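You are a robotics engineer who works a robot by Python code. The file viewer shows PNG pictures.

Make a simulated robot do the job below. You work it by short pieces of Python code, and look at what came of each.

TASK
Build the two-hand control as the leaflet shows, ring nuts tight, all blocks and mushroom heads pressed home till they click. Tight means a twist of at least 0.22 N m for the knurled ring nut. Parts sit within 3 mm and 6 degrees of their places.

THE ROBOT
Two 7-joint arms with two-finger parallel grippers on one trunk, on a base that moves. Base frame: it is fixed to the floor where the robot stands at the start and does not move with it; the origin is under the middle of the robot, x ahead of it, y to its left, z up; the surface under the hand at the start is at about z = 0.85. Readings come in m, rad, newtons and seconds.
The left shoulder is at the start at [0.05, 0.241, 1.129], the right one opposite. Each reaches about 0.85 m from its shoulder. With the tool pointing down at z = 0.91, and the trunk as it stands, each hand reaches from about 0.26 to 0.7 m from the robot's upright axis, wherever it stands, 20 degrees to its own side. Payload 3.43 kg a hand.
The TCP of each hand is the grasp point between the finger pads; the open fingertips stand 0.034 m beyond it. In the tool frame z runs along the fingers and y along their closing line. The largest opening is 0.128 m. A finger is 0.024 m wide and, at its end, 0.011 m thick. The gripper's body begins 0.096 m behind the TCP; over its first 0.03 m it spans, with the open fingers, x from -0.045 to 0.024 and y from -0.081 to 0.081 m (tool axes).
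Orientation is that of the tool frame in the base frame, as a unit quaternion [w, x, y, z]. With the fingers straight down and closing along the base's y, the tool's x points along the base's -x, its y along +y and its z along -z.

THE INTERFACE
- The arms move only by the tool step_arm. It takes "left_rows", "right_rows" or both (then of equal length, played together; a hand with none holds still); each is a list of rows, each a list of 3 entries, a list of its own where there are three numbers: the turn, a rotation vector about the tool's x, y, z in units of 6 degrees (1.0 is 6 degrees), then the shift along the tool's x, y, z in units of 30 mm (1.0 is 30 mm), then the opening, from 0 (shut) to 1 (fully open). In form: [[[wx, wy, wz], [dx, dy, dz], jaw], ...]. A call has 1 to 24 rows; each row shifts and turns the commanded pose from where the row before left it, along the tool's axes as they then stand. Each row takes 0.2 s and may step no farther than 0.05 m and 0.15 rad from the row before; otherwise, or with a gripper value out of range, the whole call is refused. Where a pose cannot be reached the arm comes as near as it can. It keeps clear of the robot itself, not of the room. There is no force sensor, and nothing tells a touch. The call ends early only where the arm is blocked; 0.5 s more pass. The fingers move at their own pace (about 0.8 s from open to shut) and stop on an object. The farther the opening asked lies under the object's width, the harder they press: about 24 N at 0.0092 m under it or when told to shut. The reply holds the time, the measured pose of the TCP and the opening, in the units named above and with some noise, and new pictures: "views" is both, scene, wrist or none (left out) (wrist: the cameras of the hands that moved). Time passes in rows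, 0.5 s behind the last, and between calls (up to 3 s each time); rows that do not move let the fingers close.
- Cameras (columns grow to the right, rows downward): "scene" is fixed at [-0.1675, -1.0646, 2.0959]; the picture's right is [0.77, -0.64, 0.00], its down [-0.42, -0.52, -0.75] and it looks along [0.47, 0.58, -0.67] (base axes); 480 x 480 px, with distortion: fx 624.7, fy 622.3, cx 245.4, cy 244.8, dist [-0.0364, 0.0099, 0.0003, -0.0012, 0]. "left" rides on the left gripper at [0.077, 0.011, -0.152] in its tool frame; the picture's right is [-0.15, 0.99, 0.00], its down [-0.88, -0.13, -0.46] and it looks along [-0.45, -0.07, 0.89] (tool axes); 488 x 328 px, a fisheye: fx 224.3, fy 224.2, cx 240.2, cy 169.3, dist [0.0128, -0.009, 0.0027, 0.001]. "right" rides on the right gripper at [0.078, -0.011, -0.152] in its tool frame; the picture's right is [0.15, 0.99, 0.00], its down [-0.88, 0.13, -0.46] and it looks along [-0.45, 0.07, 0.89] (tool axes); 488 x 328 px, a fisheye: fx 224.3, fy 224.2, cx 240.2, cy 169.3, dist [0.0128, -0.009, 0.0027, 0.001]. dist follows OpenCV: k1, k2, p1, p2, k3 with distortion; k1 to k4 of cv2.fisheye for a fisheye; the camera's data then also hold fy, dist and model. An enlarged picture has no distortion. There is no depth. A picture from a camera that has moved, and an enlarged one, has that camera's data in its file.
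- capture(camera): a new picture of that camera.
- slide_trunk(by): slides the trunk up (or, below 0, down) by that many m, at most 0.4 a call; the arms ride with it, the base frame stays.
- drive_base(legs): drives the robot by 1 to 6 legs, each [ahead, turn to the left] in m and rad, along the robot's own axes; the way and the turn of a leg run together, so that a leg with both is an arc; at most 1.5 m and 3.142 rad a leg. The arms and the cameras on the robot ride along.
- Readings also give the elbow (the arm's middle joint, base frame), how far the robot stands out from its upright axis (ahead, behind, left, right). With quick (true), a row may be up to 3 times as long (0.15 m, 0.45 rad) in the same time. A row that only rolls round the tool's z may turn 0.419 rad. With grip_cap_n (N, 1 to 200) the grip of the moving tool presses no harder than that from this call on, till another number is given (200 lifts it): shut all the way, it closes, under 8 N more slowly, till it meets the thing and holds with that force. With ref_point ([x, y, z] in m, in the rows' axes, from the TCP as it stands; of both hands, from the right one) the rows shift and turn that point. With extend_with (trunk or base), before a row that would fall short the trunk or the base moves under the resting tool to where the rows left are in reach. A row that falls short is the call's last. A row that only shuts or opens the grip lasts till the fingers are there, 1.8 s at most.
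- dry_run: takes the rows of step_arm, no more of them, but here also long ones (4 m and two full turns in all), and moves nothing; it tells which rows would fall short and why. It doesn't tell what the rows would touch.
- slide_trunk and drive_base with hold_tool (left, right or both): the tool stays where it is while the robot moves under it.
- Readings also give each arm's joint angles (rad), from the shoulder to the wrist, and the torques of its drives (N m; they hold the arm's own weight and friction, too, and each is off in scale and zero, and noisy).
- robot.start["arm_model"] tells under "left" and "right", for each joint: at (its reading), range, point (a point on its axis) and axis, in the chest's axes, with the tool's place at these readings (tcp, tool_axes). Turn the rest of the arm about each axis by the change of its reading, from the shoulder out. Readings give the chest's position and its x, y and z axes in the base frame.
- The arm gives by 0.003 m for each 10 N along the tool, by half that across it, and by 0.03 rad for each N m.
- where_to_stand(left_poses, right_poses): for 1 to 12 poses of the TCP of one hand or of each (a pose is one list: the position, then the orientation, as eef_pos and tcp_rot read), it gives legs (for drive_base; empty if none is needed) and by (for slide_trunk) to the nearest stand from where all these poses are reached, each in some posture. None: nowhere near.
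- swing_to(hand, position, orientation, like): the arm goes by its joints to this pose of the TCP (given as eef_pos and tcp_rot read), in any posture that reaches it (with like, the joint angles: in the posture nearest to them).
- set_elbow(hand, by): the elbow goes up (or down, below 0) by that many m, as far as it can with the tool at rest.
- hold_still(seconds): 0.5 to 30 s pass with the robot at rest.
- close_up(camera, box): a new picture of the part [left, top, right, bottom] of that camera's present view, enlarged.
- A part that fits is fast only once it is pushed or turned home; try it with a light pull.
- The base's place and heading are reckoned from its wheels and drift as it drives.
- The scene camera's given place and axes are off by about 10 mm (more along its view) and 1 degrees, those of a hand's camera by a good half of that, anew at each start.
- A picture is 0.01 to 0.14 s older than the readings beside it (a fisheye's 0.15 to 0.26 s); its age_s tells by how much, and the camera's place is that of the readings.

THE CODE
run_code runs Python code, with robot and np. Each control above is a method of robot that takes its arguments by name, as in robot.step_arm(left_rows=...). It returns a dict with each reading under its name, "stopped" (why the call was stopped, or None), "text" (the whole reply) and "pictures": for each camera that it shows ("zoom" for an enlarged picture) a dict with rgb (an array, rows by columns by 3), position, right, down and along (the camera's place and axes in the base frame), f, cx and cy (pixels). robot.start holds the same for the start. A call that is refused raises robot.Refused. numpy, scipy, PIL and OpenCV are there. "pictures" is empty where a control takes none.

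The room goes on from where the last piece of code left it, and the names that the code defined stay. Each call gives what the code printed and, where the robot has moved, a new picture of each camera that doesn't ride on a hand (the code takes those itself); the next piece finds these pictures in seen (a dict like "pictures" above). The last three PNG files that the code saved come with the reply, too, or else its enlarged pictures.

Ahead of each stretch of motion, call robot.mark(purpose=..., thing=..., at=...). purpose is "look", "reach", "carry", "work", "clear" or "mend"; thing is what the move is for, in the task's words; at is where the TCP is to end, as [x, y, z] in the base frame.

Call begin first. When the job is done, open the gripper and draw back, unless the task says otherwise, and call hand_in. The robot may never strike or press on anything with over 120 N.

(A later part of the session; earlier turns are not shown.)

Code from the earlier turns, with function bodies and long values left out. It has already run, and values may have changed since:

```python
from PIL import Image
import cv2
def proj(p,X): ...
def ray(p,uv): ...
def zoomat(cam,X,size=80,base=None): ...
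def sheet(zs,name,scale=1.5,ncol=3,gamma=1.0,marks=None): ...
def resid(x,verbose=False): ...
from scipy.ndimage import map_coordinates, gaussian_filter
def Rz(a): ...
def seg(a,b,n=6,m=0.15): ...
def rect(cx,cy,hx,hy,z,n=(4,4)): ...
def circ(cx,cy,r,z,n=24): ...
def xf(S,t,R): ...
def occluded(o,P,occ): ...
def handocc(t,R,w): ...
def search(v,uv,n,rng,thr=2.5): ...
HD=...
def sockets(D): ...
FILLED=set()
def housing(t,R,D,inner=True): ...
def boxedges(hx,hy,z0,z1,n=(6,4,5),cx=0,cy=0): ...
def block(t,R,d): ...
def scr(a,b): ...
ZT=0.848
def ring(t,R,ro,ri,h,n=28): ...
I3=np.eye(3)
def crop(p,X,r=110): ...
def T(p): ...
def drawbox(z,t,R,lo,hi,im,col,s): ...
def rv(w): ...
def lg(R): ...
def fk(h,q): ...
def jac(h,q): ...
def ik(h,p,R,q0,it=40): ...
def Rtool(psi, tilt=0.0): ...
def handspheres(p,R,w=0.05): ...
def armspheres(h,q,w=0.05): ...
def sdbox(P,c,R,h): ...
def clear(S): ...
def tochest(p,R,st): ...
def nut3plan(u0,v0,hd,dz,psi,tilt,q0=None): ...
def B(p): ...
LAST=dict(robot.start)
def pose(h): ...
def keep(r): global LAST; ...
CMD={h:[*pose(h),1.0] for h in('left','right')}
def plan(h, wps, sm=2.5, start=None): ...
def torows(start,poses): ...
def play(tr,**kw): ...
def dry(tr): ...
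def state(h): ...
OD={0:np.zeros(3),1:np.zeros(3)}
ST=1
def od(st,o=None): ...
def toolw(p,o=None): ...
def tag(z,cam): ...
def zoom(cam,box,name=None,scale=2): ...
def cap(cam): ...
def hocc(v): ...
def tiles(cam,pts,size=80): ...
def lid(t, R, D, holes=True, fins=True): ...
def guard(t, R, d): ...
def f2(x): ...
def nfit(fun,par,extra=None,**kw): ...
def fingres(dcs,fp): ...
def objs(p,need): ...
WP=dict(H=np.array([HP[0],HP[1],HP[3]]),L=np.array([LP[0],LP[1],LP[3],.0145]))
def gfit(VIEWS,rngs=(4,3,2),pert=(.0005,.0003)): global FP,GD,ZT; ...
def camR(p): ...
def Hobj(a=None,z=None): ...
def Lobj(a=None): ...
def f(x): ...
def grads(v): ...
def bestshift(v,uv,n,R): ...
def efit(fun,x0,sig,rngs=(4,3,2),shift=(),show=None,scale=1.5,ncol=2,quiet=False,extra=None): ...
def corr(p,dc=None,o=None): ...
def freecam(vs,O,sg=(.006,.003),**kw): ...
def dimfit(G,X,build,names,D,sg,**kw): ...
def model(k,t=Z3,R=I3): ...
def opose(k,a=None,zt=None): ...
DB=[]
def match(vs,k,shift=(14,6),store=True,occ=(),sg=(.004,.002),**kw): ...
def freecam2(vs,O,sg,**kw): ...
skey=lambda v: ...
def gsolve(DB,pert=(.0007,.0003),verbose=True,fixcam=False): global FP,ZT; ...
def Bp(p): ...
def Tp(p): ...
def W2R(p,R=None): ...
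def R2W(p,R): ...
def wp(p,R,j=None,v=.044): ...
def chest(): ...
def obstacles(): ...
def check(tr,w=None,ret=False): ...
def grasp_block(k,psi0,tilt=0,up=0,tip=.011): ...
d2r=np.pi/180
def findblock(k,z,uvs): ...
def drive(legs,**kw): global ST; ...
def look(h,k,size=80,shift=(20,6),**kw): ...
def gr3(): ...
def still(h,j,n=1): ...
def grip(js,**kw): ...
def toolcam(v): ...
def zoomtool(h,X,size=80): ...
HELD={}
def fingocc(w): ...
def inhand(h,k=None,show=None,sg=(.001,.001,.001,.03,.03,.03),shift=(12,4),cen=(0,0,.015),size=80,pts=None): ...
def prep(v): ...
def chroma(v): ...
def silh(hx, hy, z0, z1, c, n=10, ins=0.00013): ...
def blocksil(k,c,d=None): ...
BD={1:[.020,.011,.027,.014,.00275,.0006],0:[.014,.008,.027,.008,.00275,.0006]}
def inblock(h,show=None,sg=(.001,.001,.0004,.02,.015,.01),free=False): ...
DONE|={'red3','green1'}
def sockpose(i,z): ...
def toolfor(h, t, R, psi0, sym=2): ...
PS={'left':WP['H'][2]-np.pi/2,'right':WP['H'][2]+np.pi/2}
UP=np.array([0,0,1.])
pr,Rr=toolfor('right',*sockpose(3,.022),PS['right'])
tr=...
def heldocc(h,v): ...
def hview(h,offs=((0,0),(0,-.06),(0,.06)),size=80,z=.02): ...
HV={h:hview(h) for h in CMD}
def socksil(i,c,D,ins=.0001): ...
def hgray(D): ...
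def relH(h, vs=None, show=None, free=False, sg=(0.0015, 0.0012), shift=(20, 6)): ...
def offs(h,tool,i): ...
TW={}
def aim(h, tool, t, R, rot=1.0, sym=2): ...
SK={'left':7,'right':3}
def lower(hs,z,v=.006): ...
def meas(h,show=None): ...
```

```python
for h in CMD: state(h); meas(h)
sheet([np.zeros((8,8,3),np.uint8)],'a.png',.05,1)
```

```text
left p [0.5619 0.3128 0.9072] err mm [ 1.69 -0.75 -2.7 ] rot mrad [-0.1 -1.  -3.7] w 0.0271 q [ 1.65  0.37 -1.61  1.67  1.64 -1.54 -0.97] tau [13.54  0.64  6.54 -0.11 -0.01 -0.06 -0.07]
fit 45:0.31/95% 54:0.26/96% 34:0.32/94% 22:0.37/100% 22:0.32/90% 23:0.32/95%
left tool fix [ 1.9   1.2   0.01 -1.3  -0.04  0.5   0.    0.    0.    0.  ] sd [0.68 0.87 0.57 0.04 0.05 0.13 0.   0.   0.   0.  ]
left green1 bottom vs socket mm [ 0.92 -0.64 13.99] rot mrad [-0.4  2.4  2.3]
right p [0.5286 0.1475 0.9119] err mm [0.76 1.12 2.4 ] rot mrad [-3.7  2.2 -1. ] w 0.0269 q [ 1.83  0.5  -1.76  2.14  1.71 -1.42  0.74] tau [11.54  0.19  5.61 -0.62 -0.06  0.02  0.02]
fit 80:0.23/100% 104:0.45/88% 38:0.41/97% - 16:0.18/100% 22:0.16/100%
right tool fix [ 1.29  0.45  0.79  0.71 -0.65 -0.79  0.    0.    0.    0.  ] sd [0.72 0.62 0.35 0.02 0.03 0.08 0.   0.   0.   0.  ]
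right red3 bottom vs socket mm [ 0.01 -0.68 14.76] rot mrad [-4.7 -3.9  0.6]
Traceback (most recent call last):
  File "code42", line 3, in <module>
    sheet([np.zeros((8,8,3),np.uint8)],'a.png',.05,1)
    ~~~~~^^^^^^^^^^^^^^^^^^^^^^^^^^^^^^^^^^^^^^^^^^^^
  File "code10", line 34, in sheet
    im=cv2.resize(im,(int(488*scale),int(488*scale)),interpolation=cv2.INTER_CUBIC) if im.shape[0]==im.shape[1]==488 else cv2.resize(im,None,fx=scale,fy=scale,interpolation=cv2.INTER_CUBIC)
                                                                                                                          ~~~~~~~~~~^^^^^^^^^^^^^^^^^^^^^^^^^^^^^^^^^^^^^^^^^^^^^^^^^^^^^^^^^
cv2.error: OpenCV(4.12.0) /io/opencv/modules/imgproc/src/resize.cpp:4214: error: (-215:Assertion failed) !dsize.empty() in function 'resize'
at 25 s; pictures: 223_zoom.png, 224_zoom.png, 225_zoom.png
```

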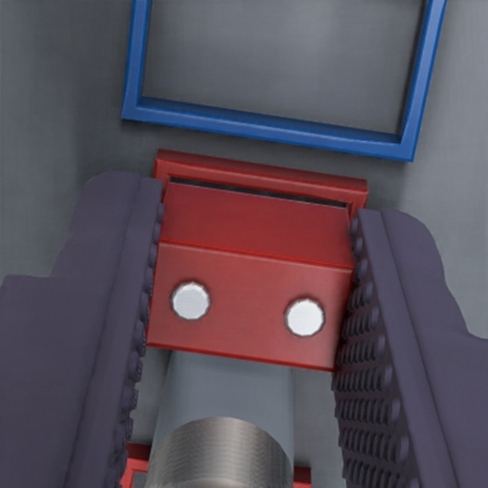

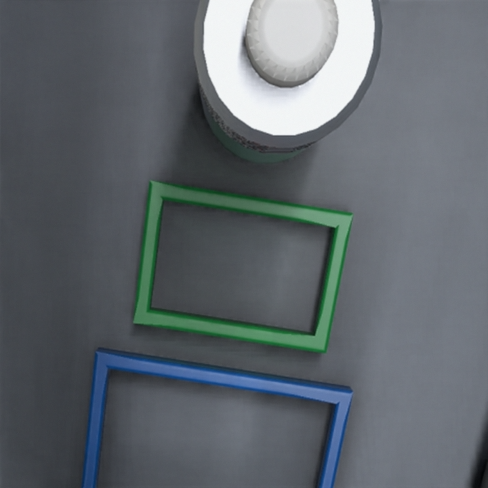

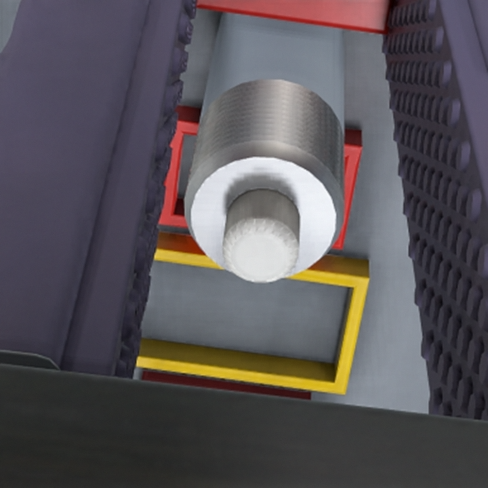

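```python
def tiny(): Image.new('RGB',(16,16)).save('t.png')
def enter(hs,z,g=.85):
    tr={}
    for h in hs:
        p,R=aim(h,TW[h],*sockpose(SK[h],z),rot=0); c=R2W(*CMD[h][:2])[0]; d=p-c; d[:2]*=g
        tr[h]=plan(h,[wp(c+d*[1,1,.1],R,None,.0012),wp(c+d,R,None,.003)],sm=1)
    play(tr)
enter(CMD,.009)
for h in CMD: state(h); inblock(h); meas(h)
sheet([zoomtool(h,[0,0,.04],60) for h in CMD],'a.png',1.2,2)
```

```text
left p [0.5602 0.314  0.9052] err mm [ 0.67 -0.19  0.26] rot mrad [-2.4 -1.1 -2.4] w 0.0271 q [ 1.64  0.38 -1.62  1.68  1.63 -1.53 -0.97] tau [12.52  0.    5.52 -0.63 -0.17 -0.4  -0.05]
fit 66:0.41/89%
left green1 in hand mm [-0.03 -0.72 43.03] change [ -0.22  -0.07   0.1    4.99 -12.13   4.5    0.     0.     0.     0.     0.02   0.07] up [ 0.0097  0.0185 -0.9998] x [-0.0064  0.9998  0.0184]
fit 36:0.62/86% 50:0.36/90% 26:0.75/92% 22:0.36/90% 22:0.27/95% 21:0.24/95%
left tool fix [ 1.71  0.75 -0.72 -0.72 -0.23 -1.34  0.    0.    0.    0.  ] sd [0.72 0.88 0.62 0.04 0.07 0.14 0.   0.   0.   0.  ]
left green1 bottom vs socket mm [-0.46 -0.32 10.01] rot mrad [-14.9   6.4  -1.8]
right p [0.5295 0.147  0.9054] err mm [1.56 0.01 1.7 ] rot mrad [-2.1  0.9  0.2] w 0.0269 q [ 1.82  0.49 -1.77  2.14  1.69 -1.41  0.75] tau [12.13  0.59  5.74  0.01  0.39  0.11  0.02]
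fit 62:0.28/88%
right red3 in hand mm [ 0.02  0.27 45.46] change [ 0.03 -0.09 -0.11  4.5   2.21  2.16  0.    0.    0.    0.    0.05  0.03] up [-0.0062 -0.0204 -0.9998] x [ 0.0028  0.9998 -0.0204]
fit 68:0.31/98% 98:0.39/90% 36:0.21/86% - 14:0.13/100% 23:0.28/100%
right tool fix [ 0.73 -0.66 -0.51 -0.9   0.78 -1.65  0.    0.    0.    0.  ] sd [0.76 0.62 0.32 0.02 0.03 0.09 0.   0.   0.   0.  ]
right red3 bottom vs socket mm [-0.63  0.11  7.55] rot mrad [ -5.4 -10.5  -1.7]
at 27 s; pictures: scene, a.png
```

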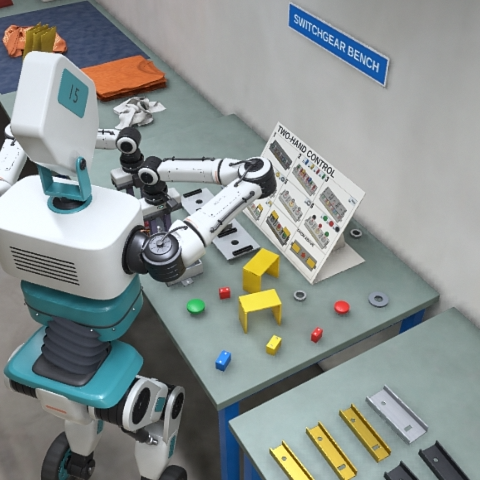

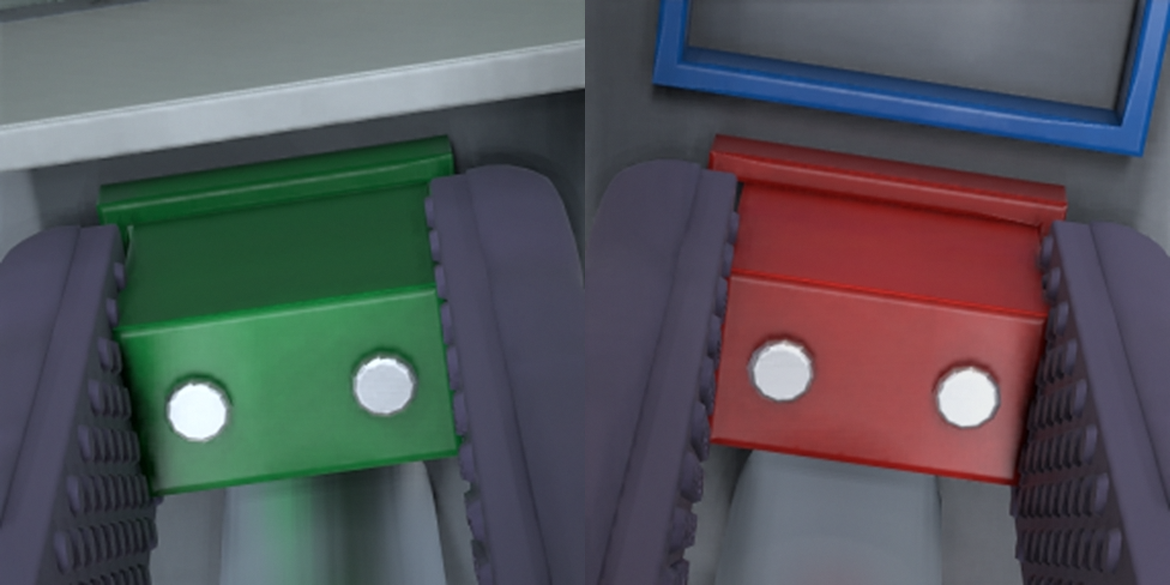

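```python
def push(dz,v=.003,js=None,**kw):
    return play({h:plan(h,[(CMD[h][0]+UP*d,None,None if js is None else js[h],v)],sm=1) for h,d in dz.items()},**kw)
robot.mark(purpose='work',thing='red block and green block',at=(CMD['right'][0]-UP*.004).tolist())
push({'left':-.0075,'right':-.0075})
for h in CMD: state(h); meas(h)
sheet([zoomtool(h,[0,0,.04],60) for h in CMD],'a.png',1.2,2)
```

```text
left p [0.5592 0.3125 0.8998] err mm [-0.27 -1.65  2.35] rot mrad [ 2.3  5.2 -3.6] w 0.0271 q [ 1.64  0.37 -1.62  1.67  1.63 -1.53 -0.97] tau [10.73  1.43  3.82  0.1  -0.36 -0.37 -0.03]
fit 42:0.32/95% 44:0.34/97% 34:0.37/94% 21:0.36/90% 22:0.41/100% 22:0.35/90%
left tool fix [ 0.26  0.28 -0.84 -0.03  0.42 -0.55  0.    0.    0.    0.  ] sd [0.7  0.84 0.61 0.04 0.06 0.14 0.   0.   0.   0.  ]
left green1 bottom vs socket mm [-0.86 -1.02  5.4 ] rot mrad [-12.7  12.7  -3. ]
right p [0.5294 0.1481 0.9027] err mm [1.48 1.13 6.4 ] rot mrad [-2.7  7.1  0.7] w 0.0269 q [ 1.81  0.49 -1.77  2.13  1.69 -1.41  0.74] tau [ 7.03 -0.93  2.85  0.51  0.18  1.08  0.1 ]
fit 76:0.26/98% 101:0.37/97% 32:0.34/87% - 14:0.15/100% 23:0.19/100%
right tool fix [ 1.68 -0.03 -0.46 -0.01  0.01 -1.32  0.    0.    0.    0.  ] sd [0.73 0.6  0.33 0.02 0.03 0.08 0.   0.   0.   0.  ]
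right red3 bottom vs socket mm [-0.17  0.51  5.08] rot mrad [-6.2 -3.8 -1.1]
at 28 s; pictures: scene, a.png
```

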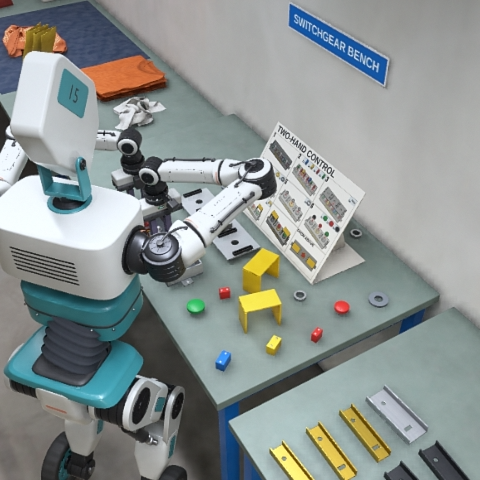

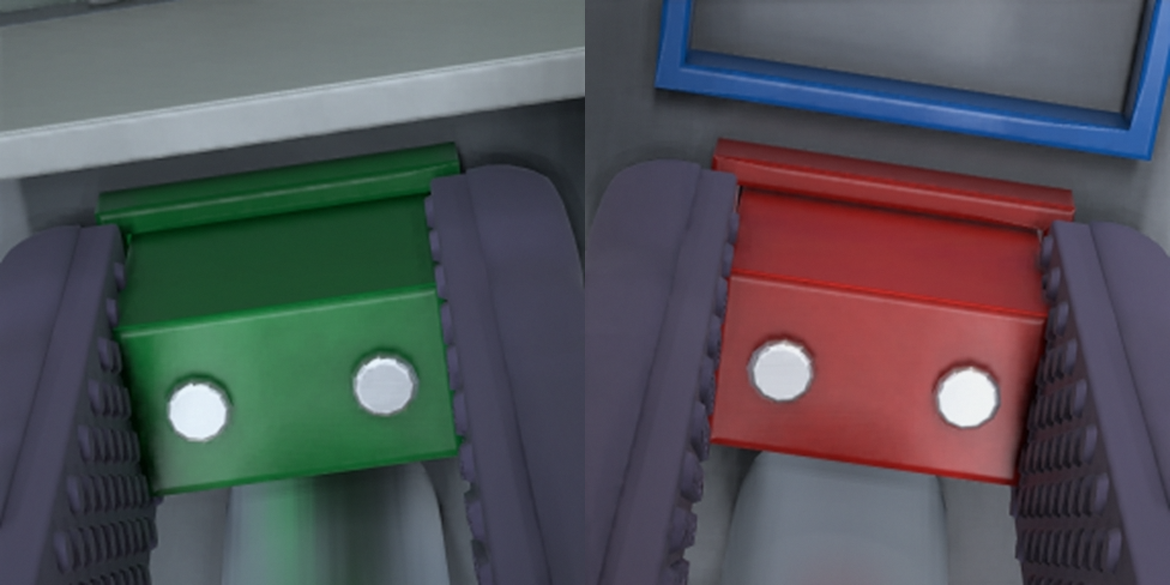

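```python
push({'left':-.004,'right':-.002})
for h in CMD: state(h); meas(h)
push({'left':.0075,'right':.0065},v=.004)
push({'left':.006,'right':.006},v=.002,grip_cap_n=3)
for h in CMD: state(h); meas(h)
sheet([zoomtool(h,[0,0,.04],60) for h in CMD],'a.png',1.2,2)
```

```text
left p [0.56   0.3133 0.8994] err mm [ 0.49 -0.92  5.95] rot mrad [ 2.8  2.6 -5.5] w 0.0271 q [ 1.63  0.37 -1.62  1.67  1.62 -1.53 -0.97] tau [6.66 0.26 1.19 0.71 0.02 0.06 0.01]
fit 39:0.44/97% 45:0.27/97% 28:0.21/100% 22:0.50/100% 22:0.66/95% 21:0.60/95%
left tool fix [ 0.65  1.82  0.62 -0.7  -0.42 -0.15  0.    0.    0.    0.  ] sd [0.73 0.91 0.63 0.04 0.06 0.15 0.   0.   0.   0.  ]
left green1 bottom vs socket mm [-0.67 -1.06  5.39] rot mrad [-11.6  11.8  -3.4]
right p [0.5293 0.148  0.9026] err mm [1.42 1.05 8.37] rot mrad [-1.8  6.7  1. ] w 0.0269 q [ 1.81  0.49 -1.77  2.13  1.69 -1.41  0.74] tau [ 6.3  -1.76  1.91  0.87  0.13  0.76  0.11]
fit 76:0.27/100% 99:0.38/96% 32:0.40/87% - 14:0.20/100% 23:0.22/95%
right tool fix [ 1.23 -0.7  -0.22  0.03  0.06 -1.29  0.    0.    0.    0.  ] sd [0.73 0.61 0.33 0.02 0.03 0.08 0.   0.   0.   0.  ]
right red3 bottom vs socket mm [-0.17  0.52  5.08] rot mrad [-5.6 -4.7 -0.6]
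left p [0.5603 0.3138 0.905 ] err mm [ 0.8  -0.41 -1.95] rot mrad [ 1.3  6.3 -3.2] w 0.0279 q [ 1.64  0.37 -1.61  1.67  1.63 -1.54 -0.97] tau [13.59  0.02  6.51 -0.4   0.03 -0.1  -0.1 ]
fit 47:0.40/100% 52:0.27/96% 35:0.28/100% 22:0.35/86% 22:0.36/100% 22:0.31/86%
left tool fix [ 1.21 -0.52 -0.11 -0.73 -0.63  0.34  0.    0.    0.    0.  ] sd [0.7  0.8  0.59 0.03 0.06 0.13 0.   0.   0.   0.  ]
left green1 bottom vs socket mm [-0.58 -0.81 11.49] rot mrad [-12.8  12.9  -1.9]
right p [0.527  0.1472 0.9079] err mm [-0.92  0.22  1.11] rot mrad [ 1.8 -0.2  2.2] w 0.0281 q [ 1.82  0.49 -1.76  2.14  1.7  -1.42  0.75] tau [12.23  0.79  5.93 -0.35  0.01  0.05 -0.02]
fit 67:0.33/100% 97:0.37/92% 31:0.28/96% - 15:0.23/100% 23:0.31/100%
right tool fix [-0.26 -2.25 -0.72  1.35  0.67 -0.95  0.    0.    0.    0.  ] sd [0.79 0.63 0.34 0.02 0.03 0.09 0.   0.   0.   0.  ]
right red3 bottom vs socket mm [-0.85  0.32 10.66] rot mrad [ -2.1 -12.7   0.1]
at 30 s; pictures: scene, a.png
```

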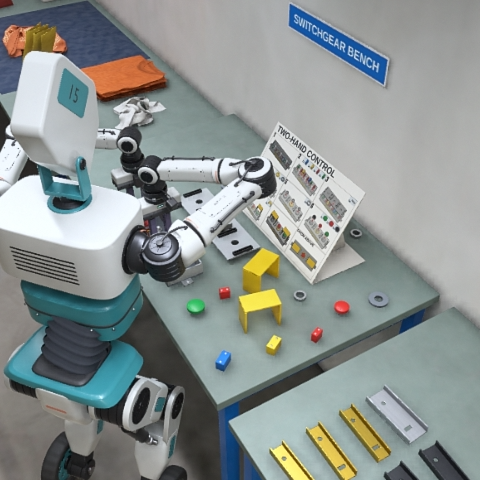

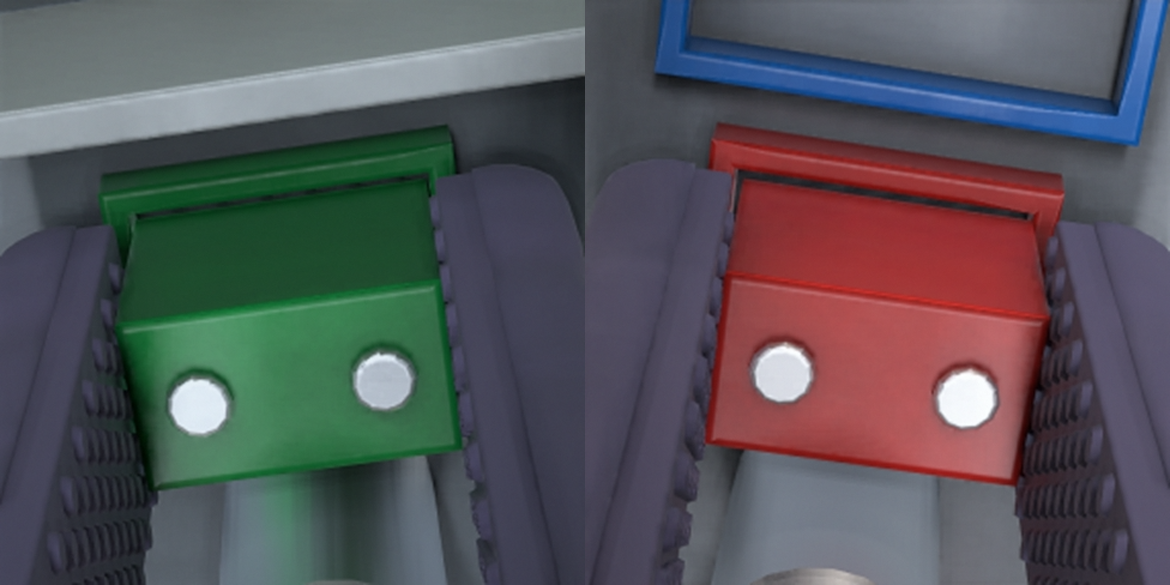

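```python
robot.mark(purpose='mend',thing='red block and green block',at=(CMD['right'][0]+UP*.005).tolist())
grip({'left':0,'right':0},grip_cap_n=200)
push({'left':.004,'right':.005},v=.003)
TAU0={}
def tare(h): TAU0[h]=(np.array(LAST[h+'_joint torques']),np.array(LAST[h+'_joint angles']))
def force(h):
    q=np.array(LAST[h+'_joint angles']); J=jac(h,q); dt=np.array(LAST[h+'_joint torques'])-TAU0[h][0]; w=np.array([1,1,1,1,3,3,3.])
    F=np.linalg.lstsq((J[:3].T*w[:,None]),-dt*w,rcond=None)[0]; return (chest()[1]@F)@Rz(WP['H'][2])   # on the tool, bench axes
for h in CMD: state(h); tare(h); inblock(h); meas(h)
sheet([zoomtool(h,[0,0,.04],60) for h in CMD],'a.png',1.2,2)
```

```text
left p [0.5617 0.3147 0.9077] err mm [ 2.24  0.49 -3.19] rot mrad [-0.3  3.8 -5.1] w 0.0273 q [ 1.65  0.37 -1.61  1.66  1.64 -1.55 -0.98] tau [14.12 -0.13  6.52 -0.36 -0.01 -0.12 -0.07]
fit 60:0.26/95%
left green1 in hand mm [ 0.87 -0.79 43.18] change [ 0.6   0.06  0.15  9.09 20.02  4.97  0.    0.    0.    0.    0.01  0.09] up [-0.0104  0.0276 -0.9996] x [-0.0109  0.9996  0.0277]
fit 36:0.36/100% 54:0.32/92% 25:0.59/100% 22:0.53/86% 22:0.41/90% 23:0.39/100%
left tool fix [ 1.74  1.25  0.38 -2.   -0.5  -0.55  0.    0.    0.    0.  ] sd [0.73 0.9  0.6  0.04 0.06 0.14 0.   0.   0.   0.  ]
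left green1 bottom vs socket mm [-0.55  1.1  13.21] rot mrad [ 6.3 21.2 -8. ]
right p [0.5285 0.1482 0.9138] err mm [0.64 1.27 2.08] rot mrad [ 1.4 -0.6  3.5] w 0.0269 q [ 1.83  0.49 -1.75  2.14  1.71 -1.42  0.74] tau [12.46  1.01  5.67 -0.9  -0.05 -0.09 -0.01]
fit 72:0.27/88%
right red3 in hand mm [-0.21 -0.24 45.67] change [-0.21 -0.21  0.21 19.9  -1.23  2.95  0.    0.    0.    0.   -0.    0.1 ] up [-0.005  -0.0005 -1.    ] x [-0.0001  1.     -0.0005]
fit 80:0.24/100% 100:0.33/94% 46:0.31/95% - 16:0.18/100% 23:0.21/100%
right tool fix [-0.1  -0.68 -2.04  0.14 -0.32 -2.54  0.    0.    0.    0.  ] sd [0.63 0.61 0.33 0.02 0.02 0.08 0.   0.   0.   0.  ]
right red3 bottom vs socket mm [ 0.01  0.67 14.86] rot mrad [ -1.2 -31.4  -3.1]
at 32 s; pictures: scene, a.png
```

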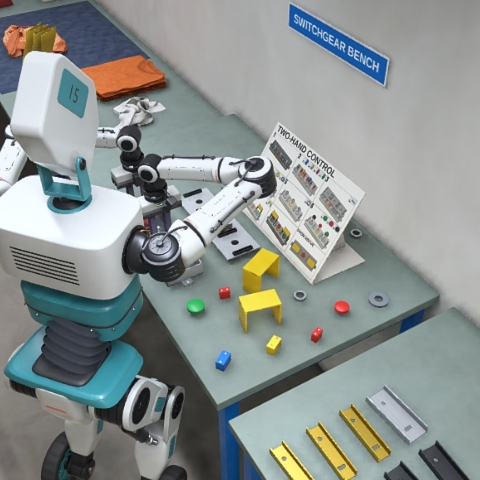

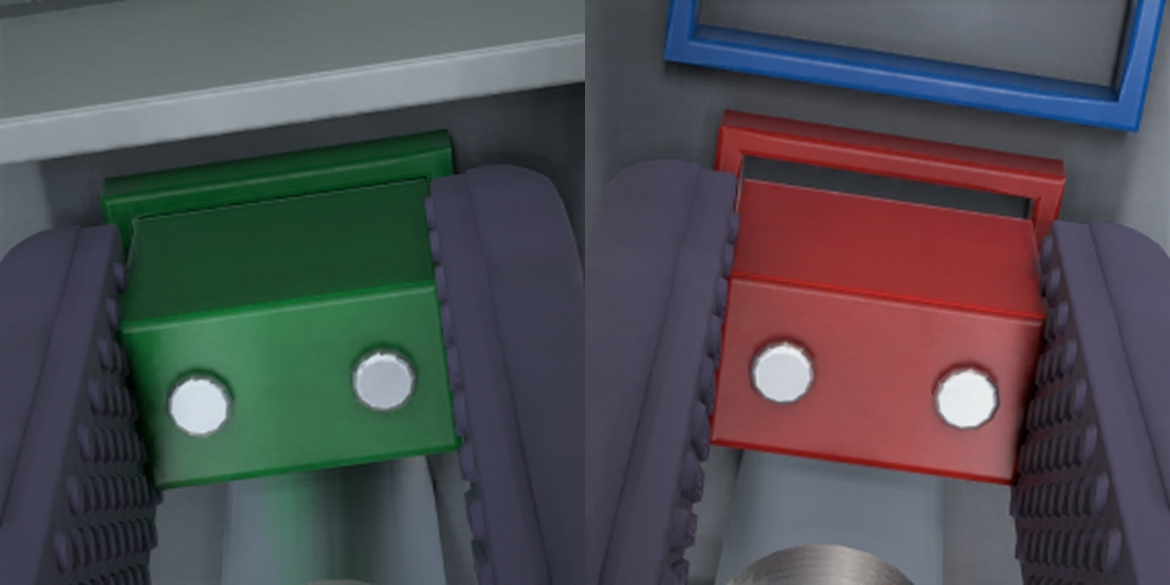

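```python
def square(h):
    # the pads square the block: its long axis along the tool's y, its middle between them
    k,t,R=HELD[h]; c=t+R@[0,0,.018]; x=np.array([0,np.sign(R[1,0]),0.]); z=R[:,2]-x*(R[:,2]@x); z/=np.linalg.norm(z); R=np.c_[x,np.cross(z,x),z]; c[1]=0; HELD[h]=[k,c-R@[0,0,.018],R]
def inb(h,**kw): square(h); return inblock(h,sg=(.001,.0005,.0003,.004,.012,.005),**kw)
for h in CMD: inb(h); offs(h,TW[h],SK[h])
enter(CMD,.0085)
for h in CMD: meas(h); print(force(h).round(1))
```

```text
fit 59:0.42/89%
left green1 in hand mm [ 0.86 -0.3  43.33] change [-0.01 -0.31  0.15 -0.24  0.18  0.73  0.    0.    0.    0.    0.15  0.  ] up [-0.0106 -0.0002 -0.9999] x [-0.0007  1.     -0.0002]
left green1 bottom vs socket mm [-0.06  1.09 13.06] rot mrad [ 6.7 -6.7  2.3]
fit 69:0.29/92%
right red3 in hand mm [-0.22 -0.3  45.81] change [-0.   -0.28  0.14  1.23 -0.4   0.22  0.    0.    0.    0.   -0.02  0.11] up [-0.0046  0.0012 -1.    ] x [-0.0002  1.      0.0012]
right red3 bottom vs socket mm [ 0.08  0.68 14.72] rot mrad [ -0.8 -33.2  -3.2]
fit 35:0.41/97% 32:0.30/96% 26:0.36/100% 22:0.26/95% 22:0.33/90% 22:0.33/90%
left tool fix [ 1.8   0.7  -0.5  -0.71 -0.39  1.94  0.    0.    0.    0.  ] sd [0.91 0.88 0.62 0.04 0.06 0.16 0.   0.   0.   0.  ]
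left green1 bottom vs socket mm [-0.89 -0.4  11.16] rot mrad [ 8.2 -5.5  3.1]
[-0.3 -0.1  1.8]
fit 66:0.25/100% 96:0.40/91% 36:0.32/94% - 16:0.20/100% 23:0.18/95%
right tool fix [ 1.68 -0.08 -0.13  0.04  0.27 -2.11  0.    0.    0.    0.  ] sd [0.73 0.61 0.34 0.02 0.03 0.08 0.   0.   0.   0.  ]
right red3 bottom vs socket mm [-0.13 -0.25  9.76] rot mrad [ -0.2 -34.   -3. ]
[0.6 0.2 1.4]
at 34 s; pictures: scene, 307_zoom.png, 308_zoom.png, 309_zoom.png
```

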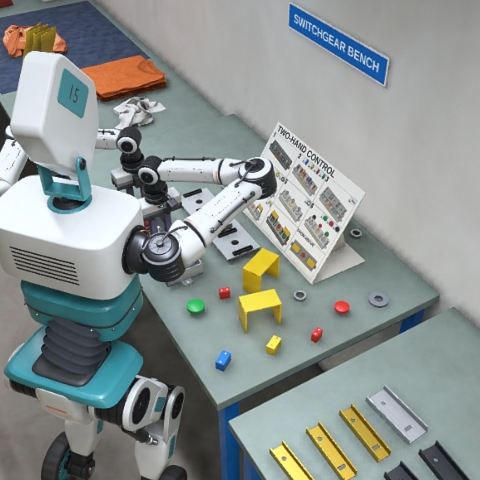

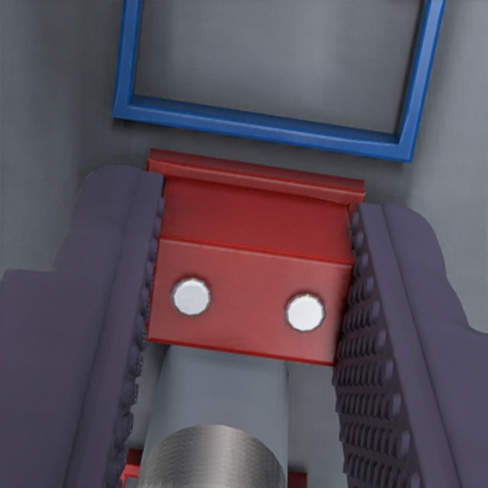

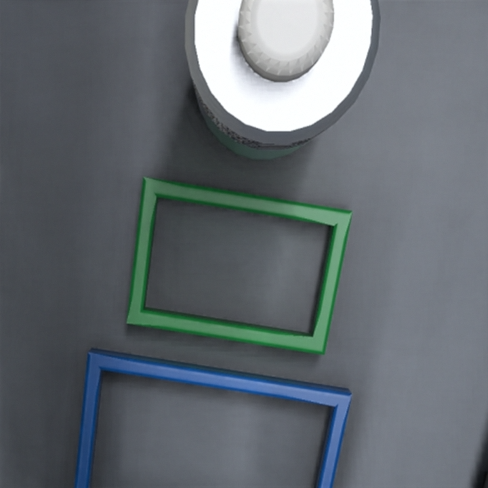

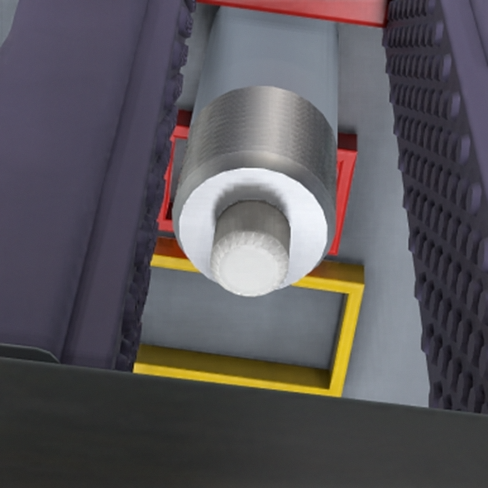

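```python
import io,contextlib
def quiet(f,*a,**k):
    with contextlib.redirect_stdout(io.StringIO()): return f(*a,**k)
def rep(h,fit=True):
    if fit: quiet(inb,h)
    d,r=quiet(meas,h); print(h,'bottom',(d*1e3).round(2),'rot',(r*1e3).round(0),'F',force(h).round(1),'in hand',(HELD[h][1]*1e3).round(2),'w',LAST[h+'_grip_width']); return d
tr={}
for h in CMD:
    d,_=offs(h,TW[h],SK[h]); t,R=sockpose(SK[h],.002); p,R=aim(h,TW[h],t+R@(d*[.7,.7,0]),R,rot=(1,1,0) if h=='right' else 0); tr[h]=plan(h,[wp(p,R,None,.003)],sm=1)
play(tr)
for h in CMD: rep(h)
for i in range(2):
    push({'left':-.0035,'right':-.0035})
    for h in CMD: rep(h)
sheet([zoomtool(h,[0,0,.04],60) for h in CMD],'a.png',1.2,2)
```

```text
left green1 bottom vs socket mm [-0.89 -0.4  11.16] rot mrad [ 8.2 -5.5  3.1]
right red3 bottom vs socket mm [-0.13 -0.25  9.76] rot mrad [ -0.2 -34.   -3. ]
left bottom [-0.41 -0.03  6.57] rot [ 7. -4.  4.] F [ 0.6  2.9 11.5] in hand [ 0.68 -0.37 43.48] w 0.0273
right bottom [0.14 0.65 5.92] rot [11. -3. -3.] F [ 0.3 -0.5 11.1] in hand [-0.61 -0.26 45.9 ] w 0.0269
left bottom [-0.37 -0.6   6.72] rot [-11.  -5.   6.] F [-2.3  2.5 19.6] in hand [ 0.03 -0.44 43.61] w 0.0273
right bottom [0.17 0.64 5.8 ] rot [ 9. -5. -3.] F [ 2.  -4.7 20.2] in hand [-0.59 -0.31 46.01] w 0.0269
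left bottom [-0.36 -0.76  6.38] rot [-16.  -6.   6.] F [-3.1  3.  24.8] in hand [-0.03 -0.45 43.72] w 0.0273
right bottom [0.14 0.67 5.71] rot [ 9. -7. -2.] F [ 2.6 -6.9 31.3] in hand [-0.63 -0.3  46.12] w 0.0269
at 36 s; pictures: scene, a.png
```

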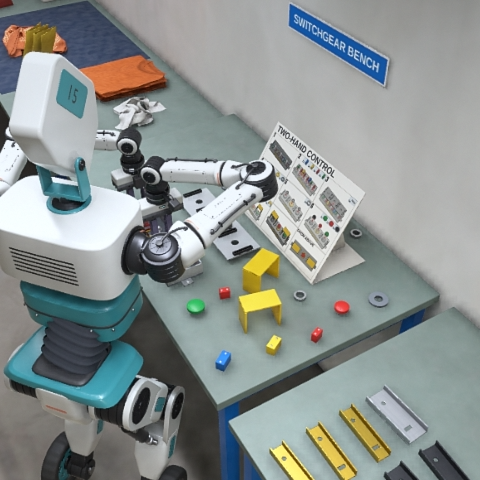

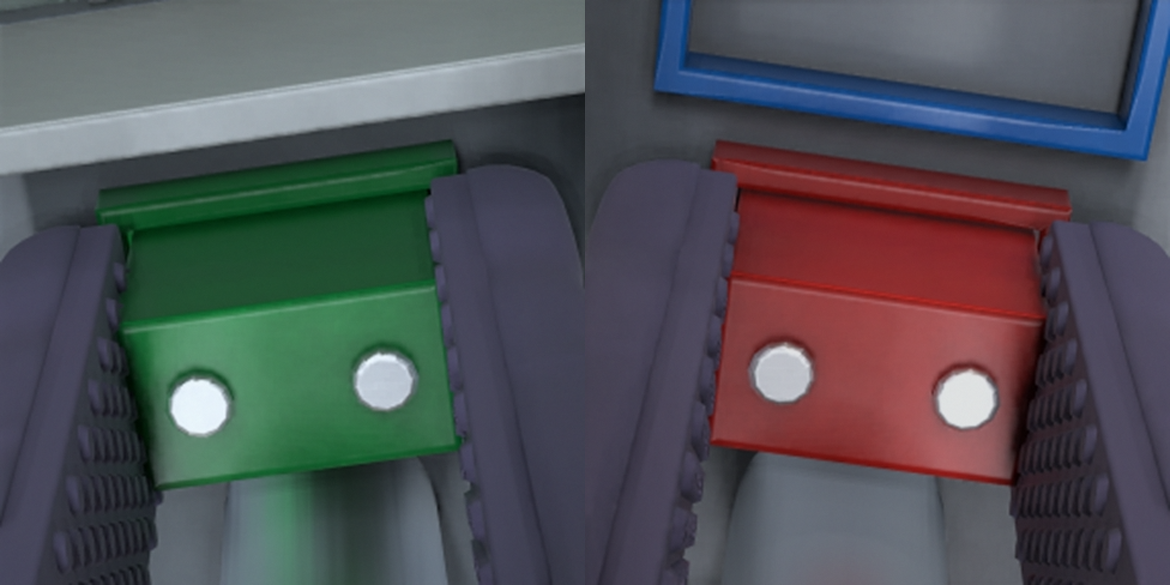

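```python
def screws(h):
    # height of the block's top from the spacing and place of its two screws
    k,t0,R0=HELD[h]; v=zoomtool(h,t0+R0@[0,0,.027],60); c=toolcam(v); sp=BD[k in('blue','yellow')][3]; out=[]
    im=v['rgb'].astype(float); m=gaussian_filter((im.min(2)+5)/(im.max(2)+5),1)
    for s in(-1,1):
        uv=proj(c,t0+R0@[s*sp,0,.028])[0]; n,lab,st,ce=cv2.connectedComponentsWithStats(((m>.8)&(im.min(2)>90)).astype(np.uint8))
        i=min([i for i in range(1,n) if 1200<st[i,4]<5000],key=lambda i:np.linalg.norm(ce[i]-uv)); out.append(ce[i])
    d=ray(c,out); d=d/d[:,2:]; L=2*sp/np.linalg.norm(d[0]-d[1]); return c['position']+L*d.mean(0)
for h in CMD: print(h,screws(h)*1e3)
robot.mark(purpose='work',thing='red block and green block',at=(CMD['right'][0]+UP*.012).tolist())
push({'left':.0085,'right':.009},v=.004)
for h in CMD: rep(h,False); print(screws(h)*1e3)
grip({'left':0,'right':0},grip_cap_n=1)
for h in CMD: rep(h,False); print(screws(h)*1e3)
for i in range(2):
    push({'left':.0025,'right':.0025},v=.0015)
    for h in CMD: rep(h,False); print(screws(h)*1e3)
sheet([zoomtool(h,[0,0,.04],60) for h in CMD],'a.png',1.2,2)
```

```text
left [ 0.5733 -0.0108 15.5974]
right [ 0.5007 -0.3509 16.0312]
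left bottom [-0.35 -0.8   6.3 ] rot [-17.  -7.   7.] F [-0.4  0.6  8.2] in hand [-0.03 -0.45 43.72] w 0.0273
[ 0.5428  0.0259 15.6268]
right bottom [0.17 0.69 5.66] rot [ 9. -3. -1.] F [-0.8 -1.2  4.3] in hand [-0.63 -0.3  46.12] w 0.0269
[ 0.5477 -0.3214 15.9468]
left bottom [-0.3  -0.91  5.32] rot [-16.  -7.   7.] F [-0.9  0.3  5.2] in hand [-0.03 -0.45 43.72] w 0.0283
[ 0.6549  0.0514 14.7933]
right bottom [-0.04  0.73  5.43] rot [10.  6. -5.] F [-0.6 -0.3  4.4] in hand [-0.63 -0.3  46.12] w 0.028
[ 0.431  -0.1895 15.9282]
left bottom [-0.25 -1.    4.04] rot [-15.  -8.   7.] F [ 0.8  0.1 -0.1] in hand [-0.03 -0.45 43.72] w 0.028
[ 0.7718  0.0565 13.5088]
right bottom [0.03 0.67 5.19] rot [ 9.  2. -3.] F [ 0.5 -1.3  0. ] in hand [-0.63 -0.3  46.12] w 0.0279
[ 0.4358 -0.2326 15.7752]
left bottom [-0.25 -0.81  5.08] rot [-16.  -6.   6.] F [ 0.7 -0.3 -3.6] in hand [-0.03 -0.45 43.72] w 0.0282
[ 0.7028  0.0271 14.1086]
right bottom [0.05 0.5  5.94] rot [ 8.  3. -3.] F [-1.9  0.6 -3.2] in hand [-0.63 -0.3  46.12] w 0.028
[ 0.4503 -0.2682 16.1516]
at 40 s; pictures: scene, a.png
```

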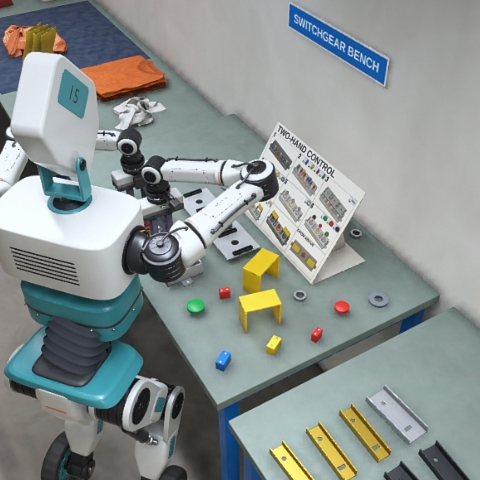

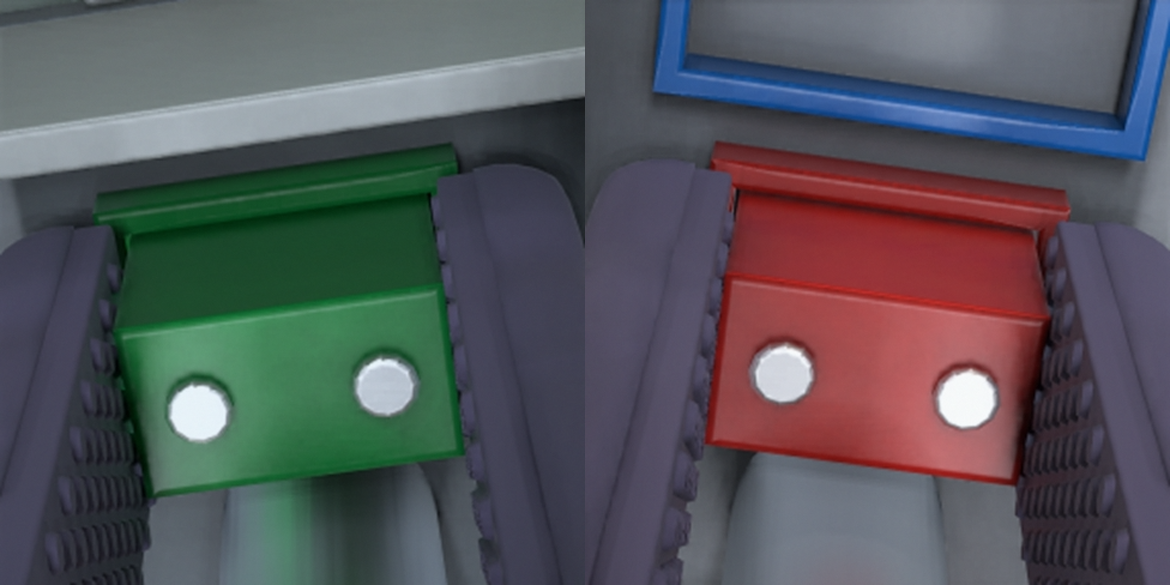

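```python
for i in range(2):
    push({'left':.002,'right':.002},v=.0015)
    for h in CMD:
        d=rep(h,False); s=screws(h)*1e3; print(s,'block z',round(d[2]*1e3-(s[2]-{'left':15.6,'right':16.03}[h]),2))
sheet([zoomtool(h,[0,0,.04],60) for h in CMD],'a.png',1.2,2)
```

```text
left bottom [-0.04 -0.65 10.17] rot [-15.  -9.   7.] F [-0.1 -0.5  1.2] in hand [-0.03 -0.45 43.72] w 0.0277
[ 0.2616 -0.1026 17.4689] block z 8.3
right bottom [0.08 0.3  7.55] rot [ 9.  2. -3.] F [-2.1  0.8 -3.1] in hand [-0.63 -0.3  46.12] w 0.028
[ 0.2517 -0.254  17.6158] block z 5.96
left bottom [-0.   -0.55 10.38] rot [-15.  -7.   7.] F [-0.1  0.3  0.5] in hand [-0.03 -0.45 43.72] w 0.0277
[ 0.3527 -0.0806 17.258 ] block z 8.72
right bottom [0.29 0.94 9.65] rot [ 7.  1. -4.] F [-0.1 -1.6  0.6] in hand [-0.63 -0.3  46.12] w 0.028
[ 0.5666 -0.3229 19.6835] block z 6.0
at 42 s; pictures: scene, a.png
```

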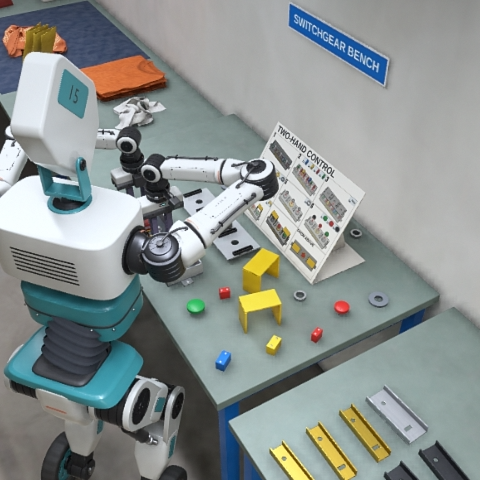

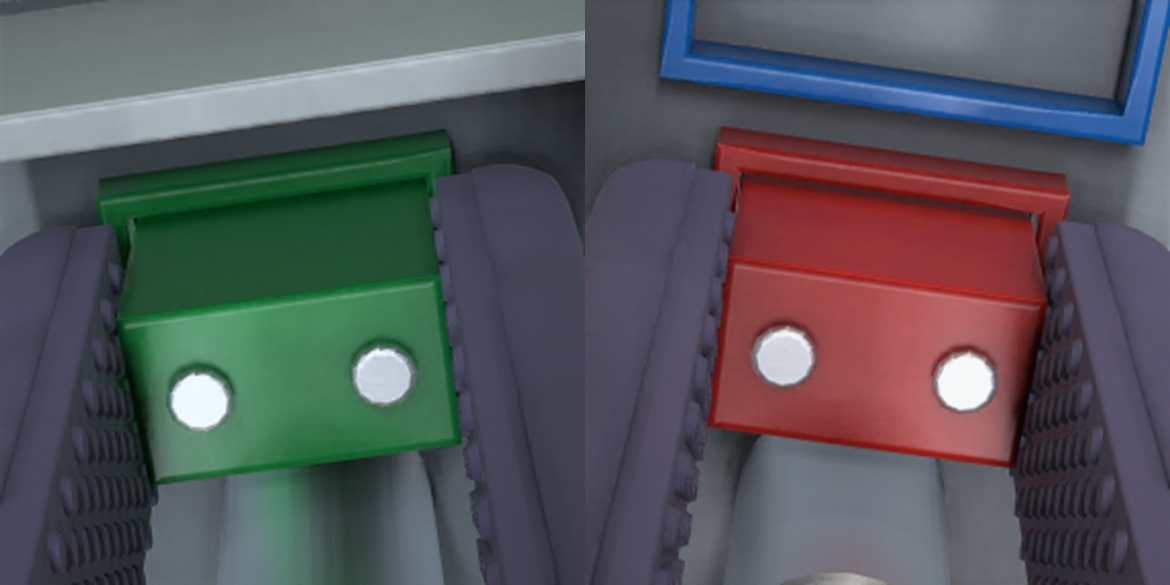

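```python
FILLED.add(3); HELD['right']=None
robot.mark(purpose='clear',thing='red block',at=(CMD['right'][0]+UP*.09).tolist())
grip({'left':0,'right':.30},grip_cap_n=200)
pr,Rr=grasp_block('red2',100*d2r,0,.04); r0=R2W(*CMD['right'][:2])
tr={'right':plan('right',[wp(r0[0]+UP*.09,None,None,.03),wp(Bp([.08,-.25,.17]),Rtool(90*d2r),.4),wp(pr+UP*.085,Rr,.4),wp(pr,Rr,.4,.03)]),'left':plan('left',[(CMD['left'][0]+UP*.006,None,None,.003)],sm=1)}
check(tr)
robot.mark(purpose='reach',thing='red block',at=pr.tolist())
play(tr); state('right'); tare('left')
def inb(h,**kw):
    square(h); s=screws(h); k,t,R=HELD[h]
    if h in SREF: HELD[h][1]=t+[0,0,s[2]-SREF[h]]
    SREF[h]=s[2]; return inblock(h,sg=(.001,.0005,.00005,.004,.012,.005),**kw)
HELD['left'][1][2]=.0428; SREF={'left':.0156-.0016}
rep('left')
z=look('right','red2'); look('right','yellow'); look('right','nut1'); gsolve(DB,verbose=0); print(grasp_block('red2',100*d2r,0,.04)[0]-pr)
sheet([zoomtool('left',[0,0,.04],60),z],'a.png',1,2)
```

```text
rows 21 near: {'left housing': '-0.021@0', 'right housing': '-0.015@0', 'right guard1': '0.046@10', 'right guard2': '0.046@13'}
right ik err 0.0000 q end [ 1.64  2.22 -1.44  1.98  1.61 -1.75 -1.5 ] q7 range -1.5 0.71
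left ik err 0.0000 q end [ 1.65  0.37 -1.59  1.66  1.64 -1.56 -0.97] q7 range -0.97 -0.97
every row is in reach
right p [ 0.6336 -0.3806  0.936 ] err mm [1.   1.42 0.25] rot mrad [-4.1  1.6  1.5] w 0.051 q [ 1.27  2.25 -1.32  1.98  1.74 -1.51 -1.53] tau [-1.58  4.35  6.56 -0.29 -0.03  0.09 -0.05]
left bottom [-0.5  -0.6  14.97] rot [-1. -6.  5.] F [0. 0. 0.] in hand [-0.07 -0.41 46.03] w 0.0271
right red2 fit 45:0.42/86%
right yellow fit -
right nut1 fit -
[-0.0001 -0.      0.0002]
at 47 s; pictures: scene, a.png
```

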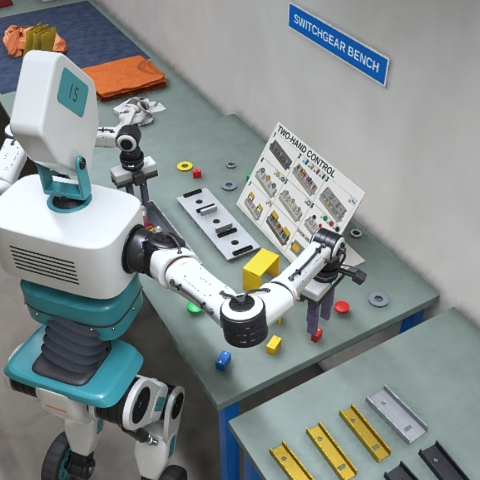

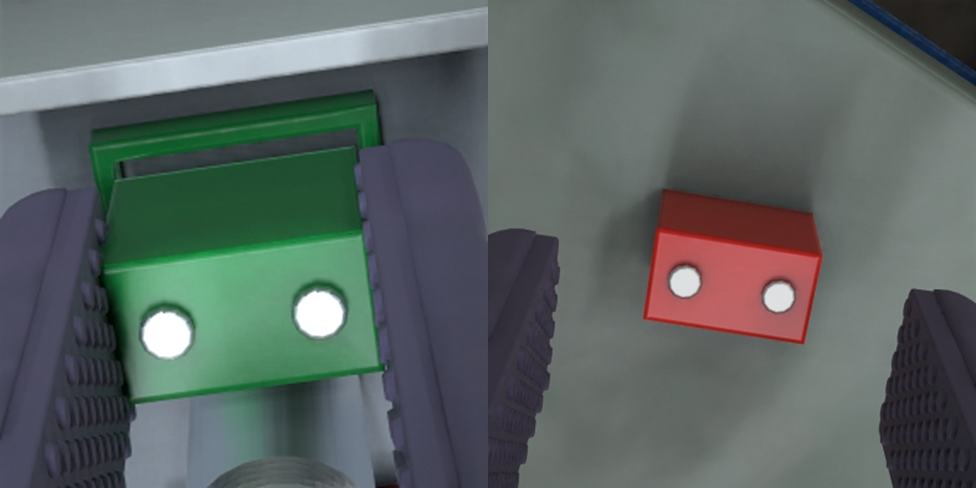

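```python
robot.mark(purpose='reach',thing='red block',at=grasp_block('red2',100*d2r,0,0)[0].tolist())
def err(h): 
    p,R=pose(h); return p-CMD[h][0]
pr,Rr=grasp_block('red2',100*d2r,0,0,.012)
p,R=aim('left',TW['left'],*sockpose(7,.0105),rot=0); c=R2W(*CMD['left'][:2])[0]; d=p-c; d[:2]*=.7
play({'right':plan('right',[wp(pr-err('right')*.6,Rr,.34,.016)]),'left':plan('left',[wp(c+d*[1,1,.1],R,None,.0012),wp(c+d,R,None,.002)],sm=1)})
rep('left'); grip({'right':0})
def take(h,k):
    t,R=toolw(cap(h)); to,Ro=opose(k); HELD[h]=[k,R.T@(to-t),R.T@Ro]; DONE.add(k); SREF.pop(h,None)
take('right','red2'); inb('right'); print('screws',SREF['right'])
robot.mark(purpose='mend',thing='green block',at=(CMD['left'][0]-UP*.005).tolist())
for dz in(.002,.002,.002,.003,.005):
    push({'left':-dz}); rep('left')
tiny()
```

```text
left bottom [-0.55 -0.75 10.58] rot [ 7. -6.  5.] F [ 0.2 -0.2 -0.6] in hand [ 0.05 -0.4  46.14] w 0.0271
fit 52:0.19/90%
right red2 in hand mm [-0.89 -0.03 48.05] change [-0.96 -0.05 -0.   -1.3   9.73  3.48  0.    0.    0.    0.    0.04  0.03] up [-0.0054 -0.0013 -1.    ] x [ 0.0035 -1.      0.0013]
screws 0.018990668720648446
left bottom [-0.07  0.22  9.97] rot [12. -6.  5.] F [-0.2 -0.4  1.1] in hand [ 0.16 -0.38 46.17] w 0.0271
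left bottom [-0.16 -0.5   7.  ] rot [-9. -8.  4.] F [-0.1 -0.2  1.5] in hand [-0.3  -0.33 45.82] w 0.0271
left bottom [-0.22 -0.8   6.27] rot [-16.  -4.   5.] F [-0.3  0.2  3.9] in hand [-0.5  -0.39 45.81] w 0.0271
left bottom [-0.44 -1.03  5.58] rot [-11.  -1.   5.] F [-4.1  1.7 10.4] in hand [-0.37 -0.4  45.77] w 0.0271
left bottom [-0.33 -1.02  5.61] rot [-11.  -5.   5.] F [-2.8  2.4 19.5] in hand [-0.37 -0.35 45.72] w 0.0271
at 53 s; pictures: scene, t.png
```

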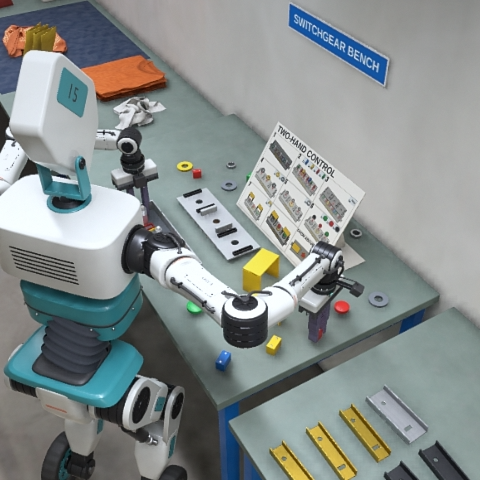

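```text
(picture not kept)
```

```python
robot.mark(purpose='work',thing='green block',at=(CMD['left'][0]+UP*.011).tolist())
push({'left':.0085},v=.005); rep('left')
grip({'left':0},grip_cap_n=1)
push({'left':.003},v=.0015); rep('left')
tiny()
```

```text
left bottom [-0.07 -1.01  5.68] rot [-12.  -5.   5.] F [ 0.1 -0.3  0.6] in hand [-0.32 -0.14 45.53] w 0.0271
left bottom [ 0.09 -1.04  5.5 ] rot [-12.  -9.   4.] F [ 1.8  1.6 -3.5] in hand [-0.17 -0.03 47.46] w 0.0281
at 56 s; pictures: scene, t.png
```

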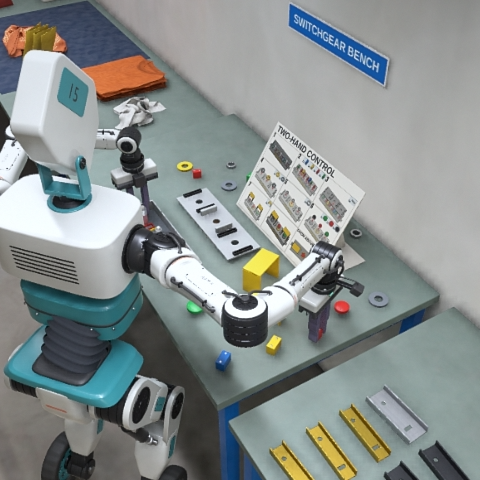

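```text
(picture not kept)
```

```python
robot.mark(purpose='clear',thing='green block',at=(CMD['left'][0]+UP*.1).tolist())
grip({'left':.30}); FILLED.add(7); HELD['left']=None
def rob(x,y,z,psi=None):  # robot's own axes -> world
    o,Rb=chest(); p=R2W(np.array([o[0],o[1],0])+Rb@[x,y,0],I3)[0]; p[2]=ZT+z
    return p if psi is None else (p,Rtool(LAST['robot x, y, heading'][2]+OD[ST][2]+psi*d2r))
BIAS={'left':np.array([-.0003,-.0003,0]),'right':np.array([-.0001,.0002,0])}
def sockaim(h,z):
    t,R=sockpose(SK[h],z); return t+R@BIAS[h],R
SK['right']=6
pr,Rr=toolfor('right',*sockaim('right',.016),PS['right']); pr=pr-np.array([.001,.001,.0005])
r0=R2W(*CMD['right'][:2]); l0=R2W(*CMD['left'][:2]); lp=rob(.36,.37,.19,-50)
tr={'right':plan('right',[wp(r0[0]+UP*.115,None,None,.035),wp(Bp([.02,-.05,.17]),Rr),wp(pr+UP*.10,Rr),wp(pr,Rr,None,.025)]),
    'left':plan('left',[wp(l0[0]+UP*.10,None,None,.035),wp(*lp,.4)])}
check(tr)
```

```text
rows 25 near: {'left housing': '-0.016@0', 'right housing': '-0.015@24', 'right guard1': '0.042@9', 'right guard2': '0.039@7'}
right ik err 0.0000 q end [ 1.44  0.2  -1.35  1.68  1.46 -1.77  0.58] q7 range -1.53 0.7
left ik err 0.0000 q end [ 1.95  1.33 -1.49  1.98  1.85 -1.94 -0.16] q7 range -0.98 -0.16
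every row is in reach
at 57 s; pictures: scene
```

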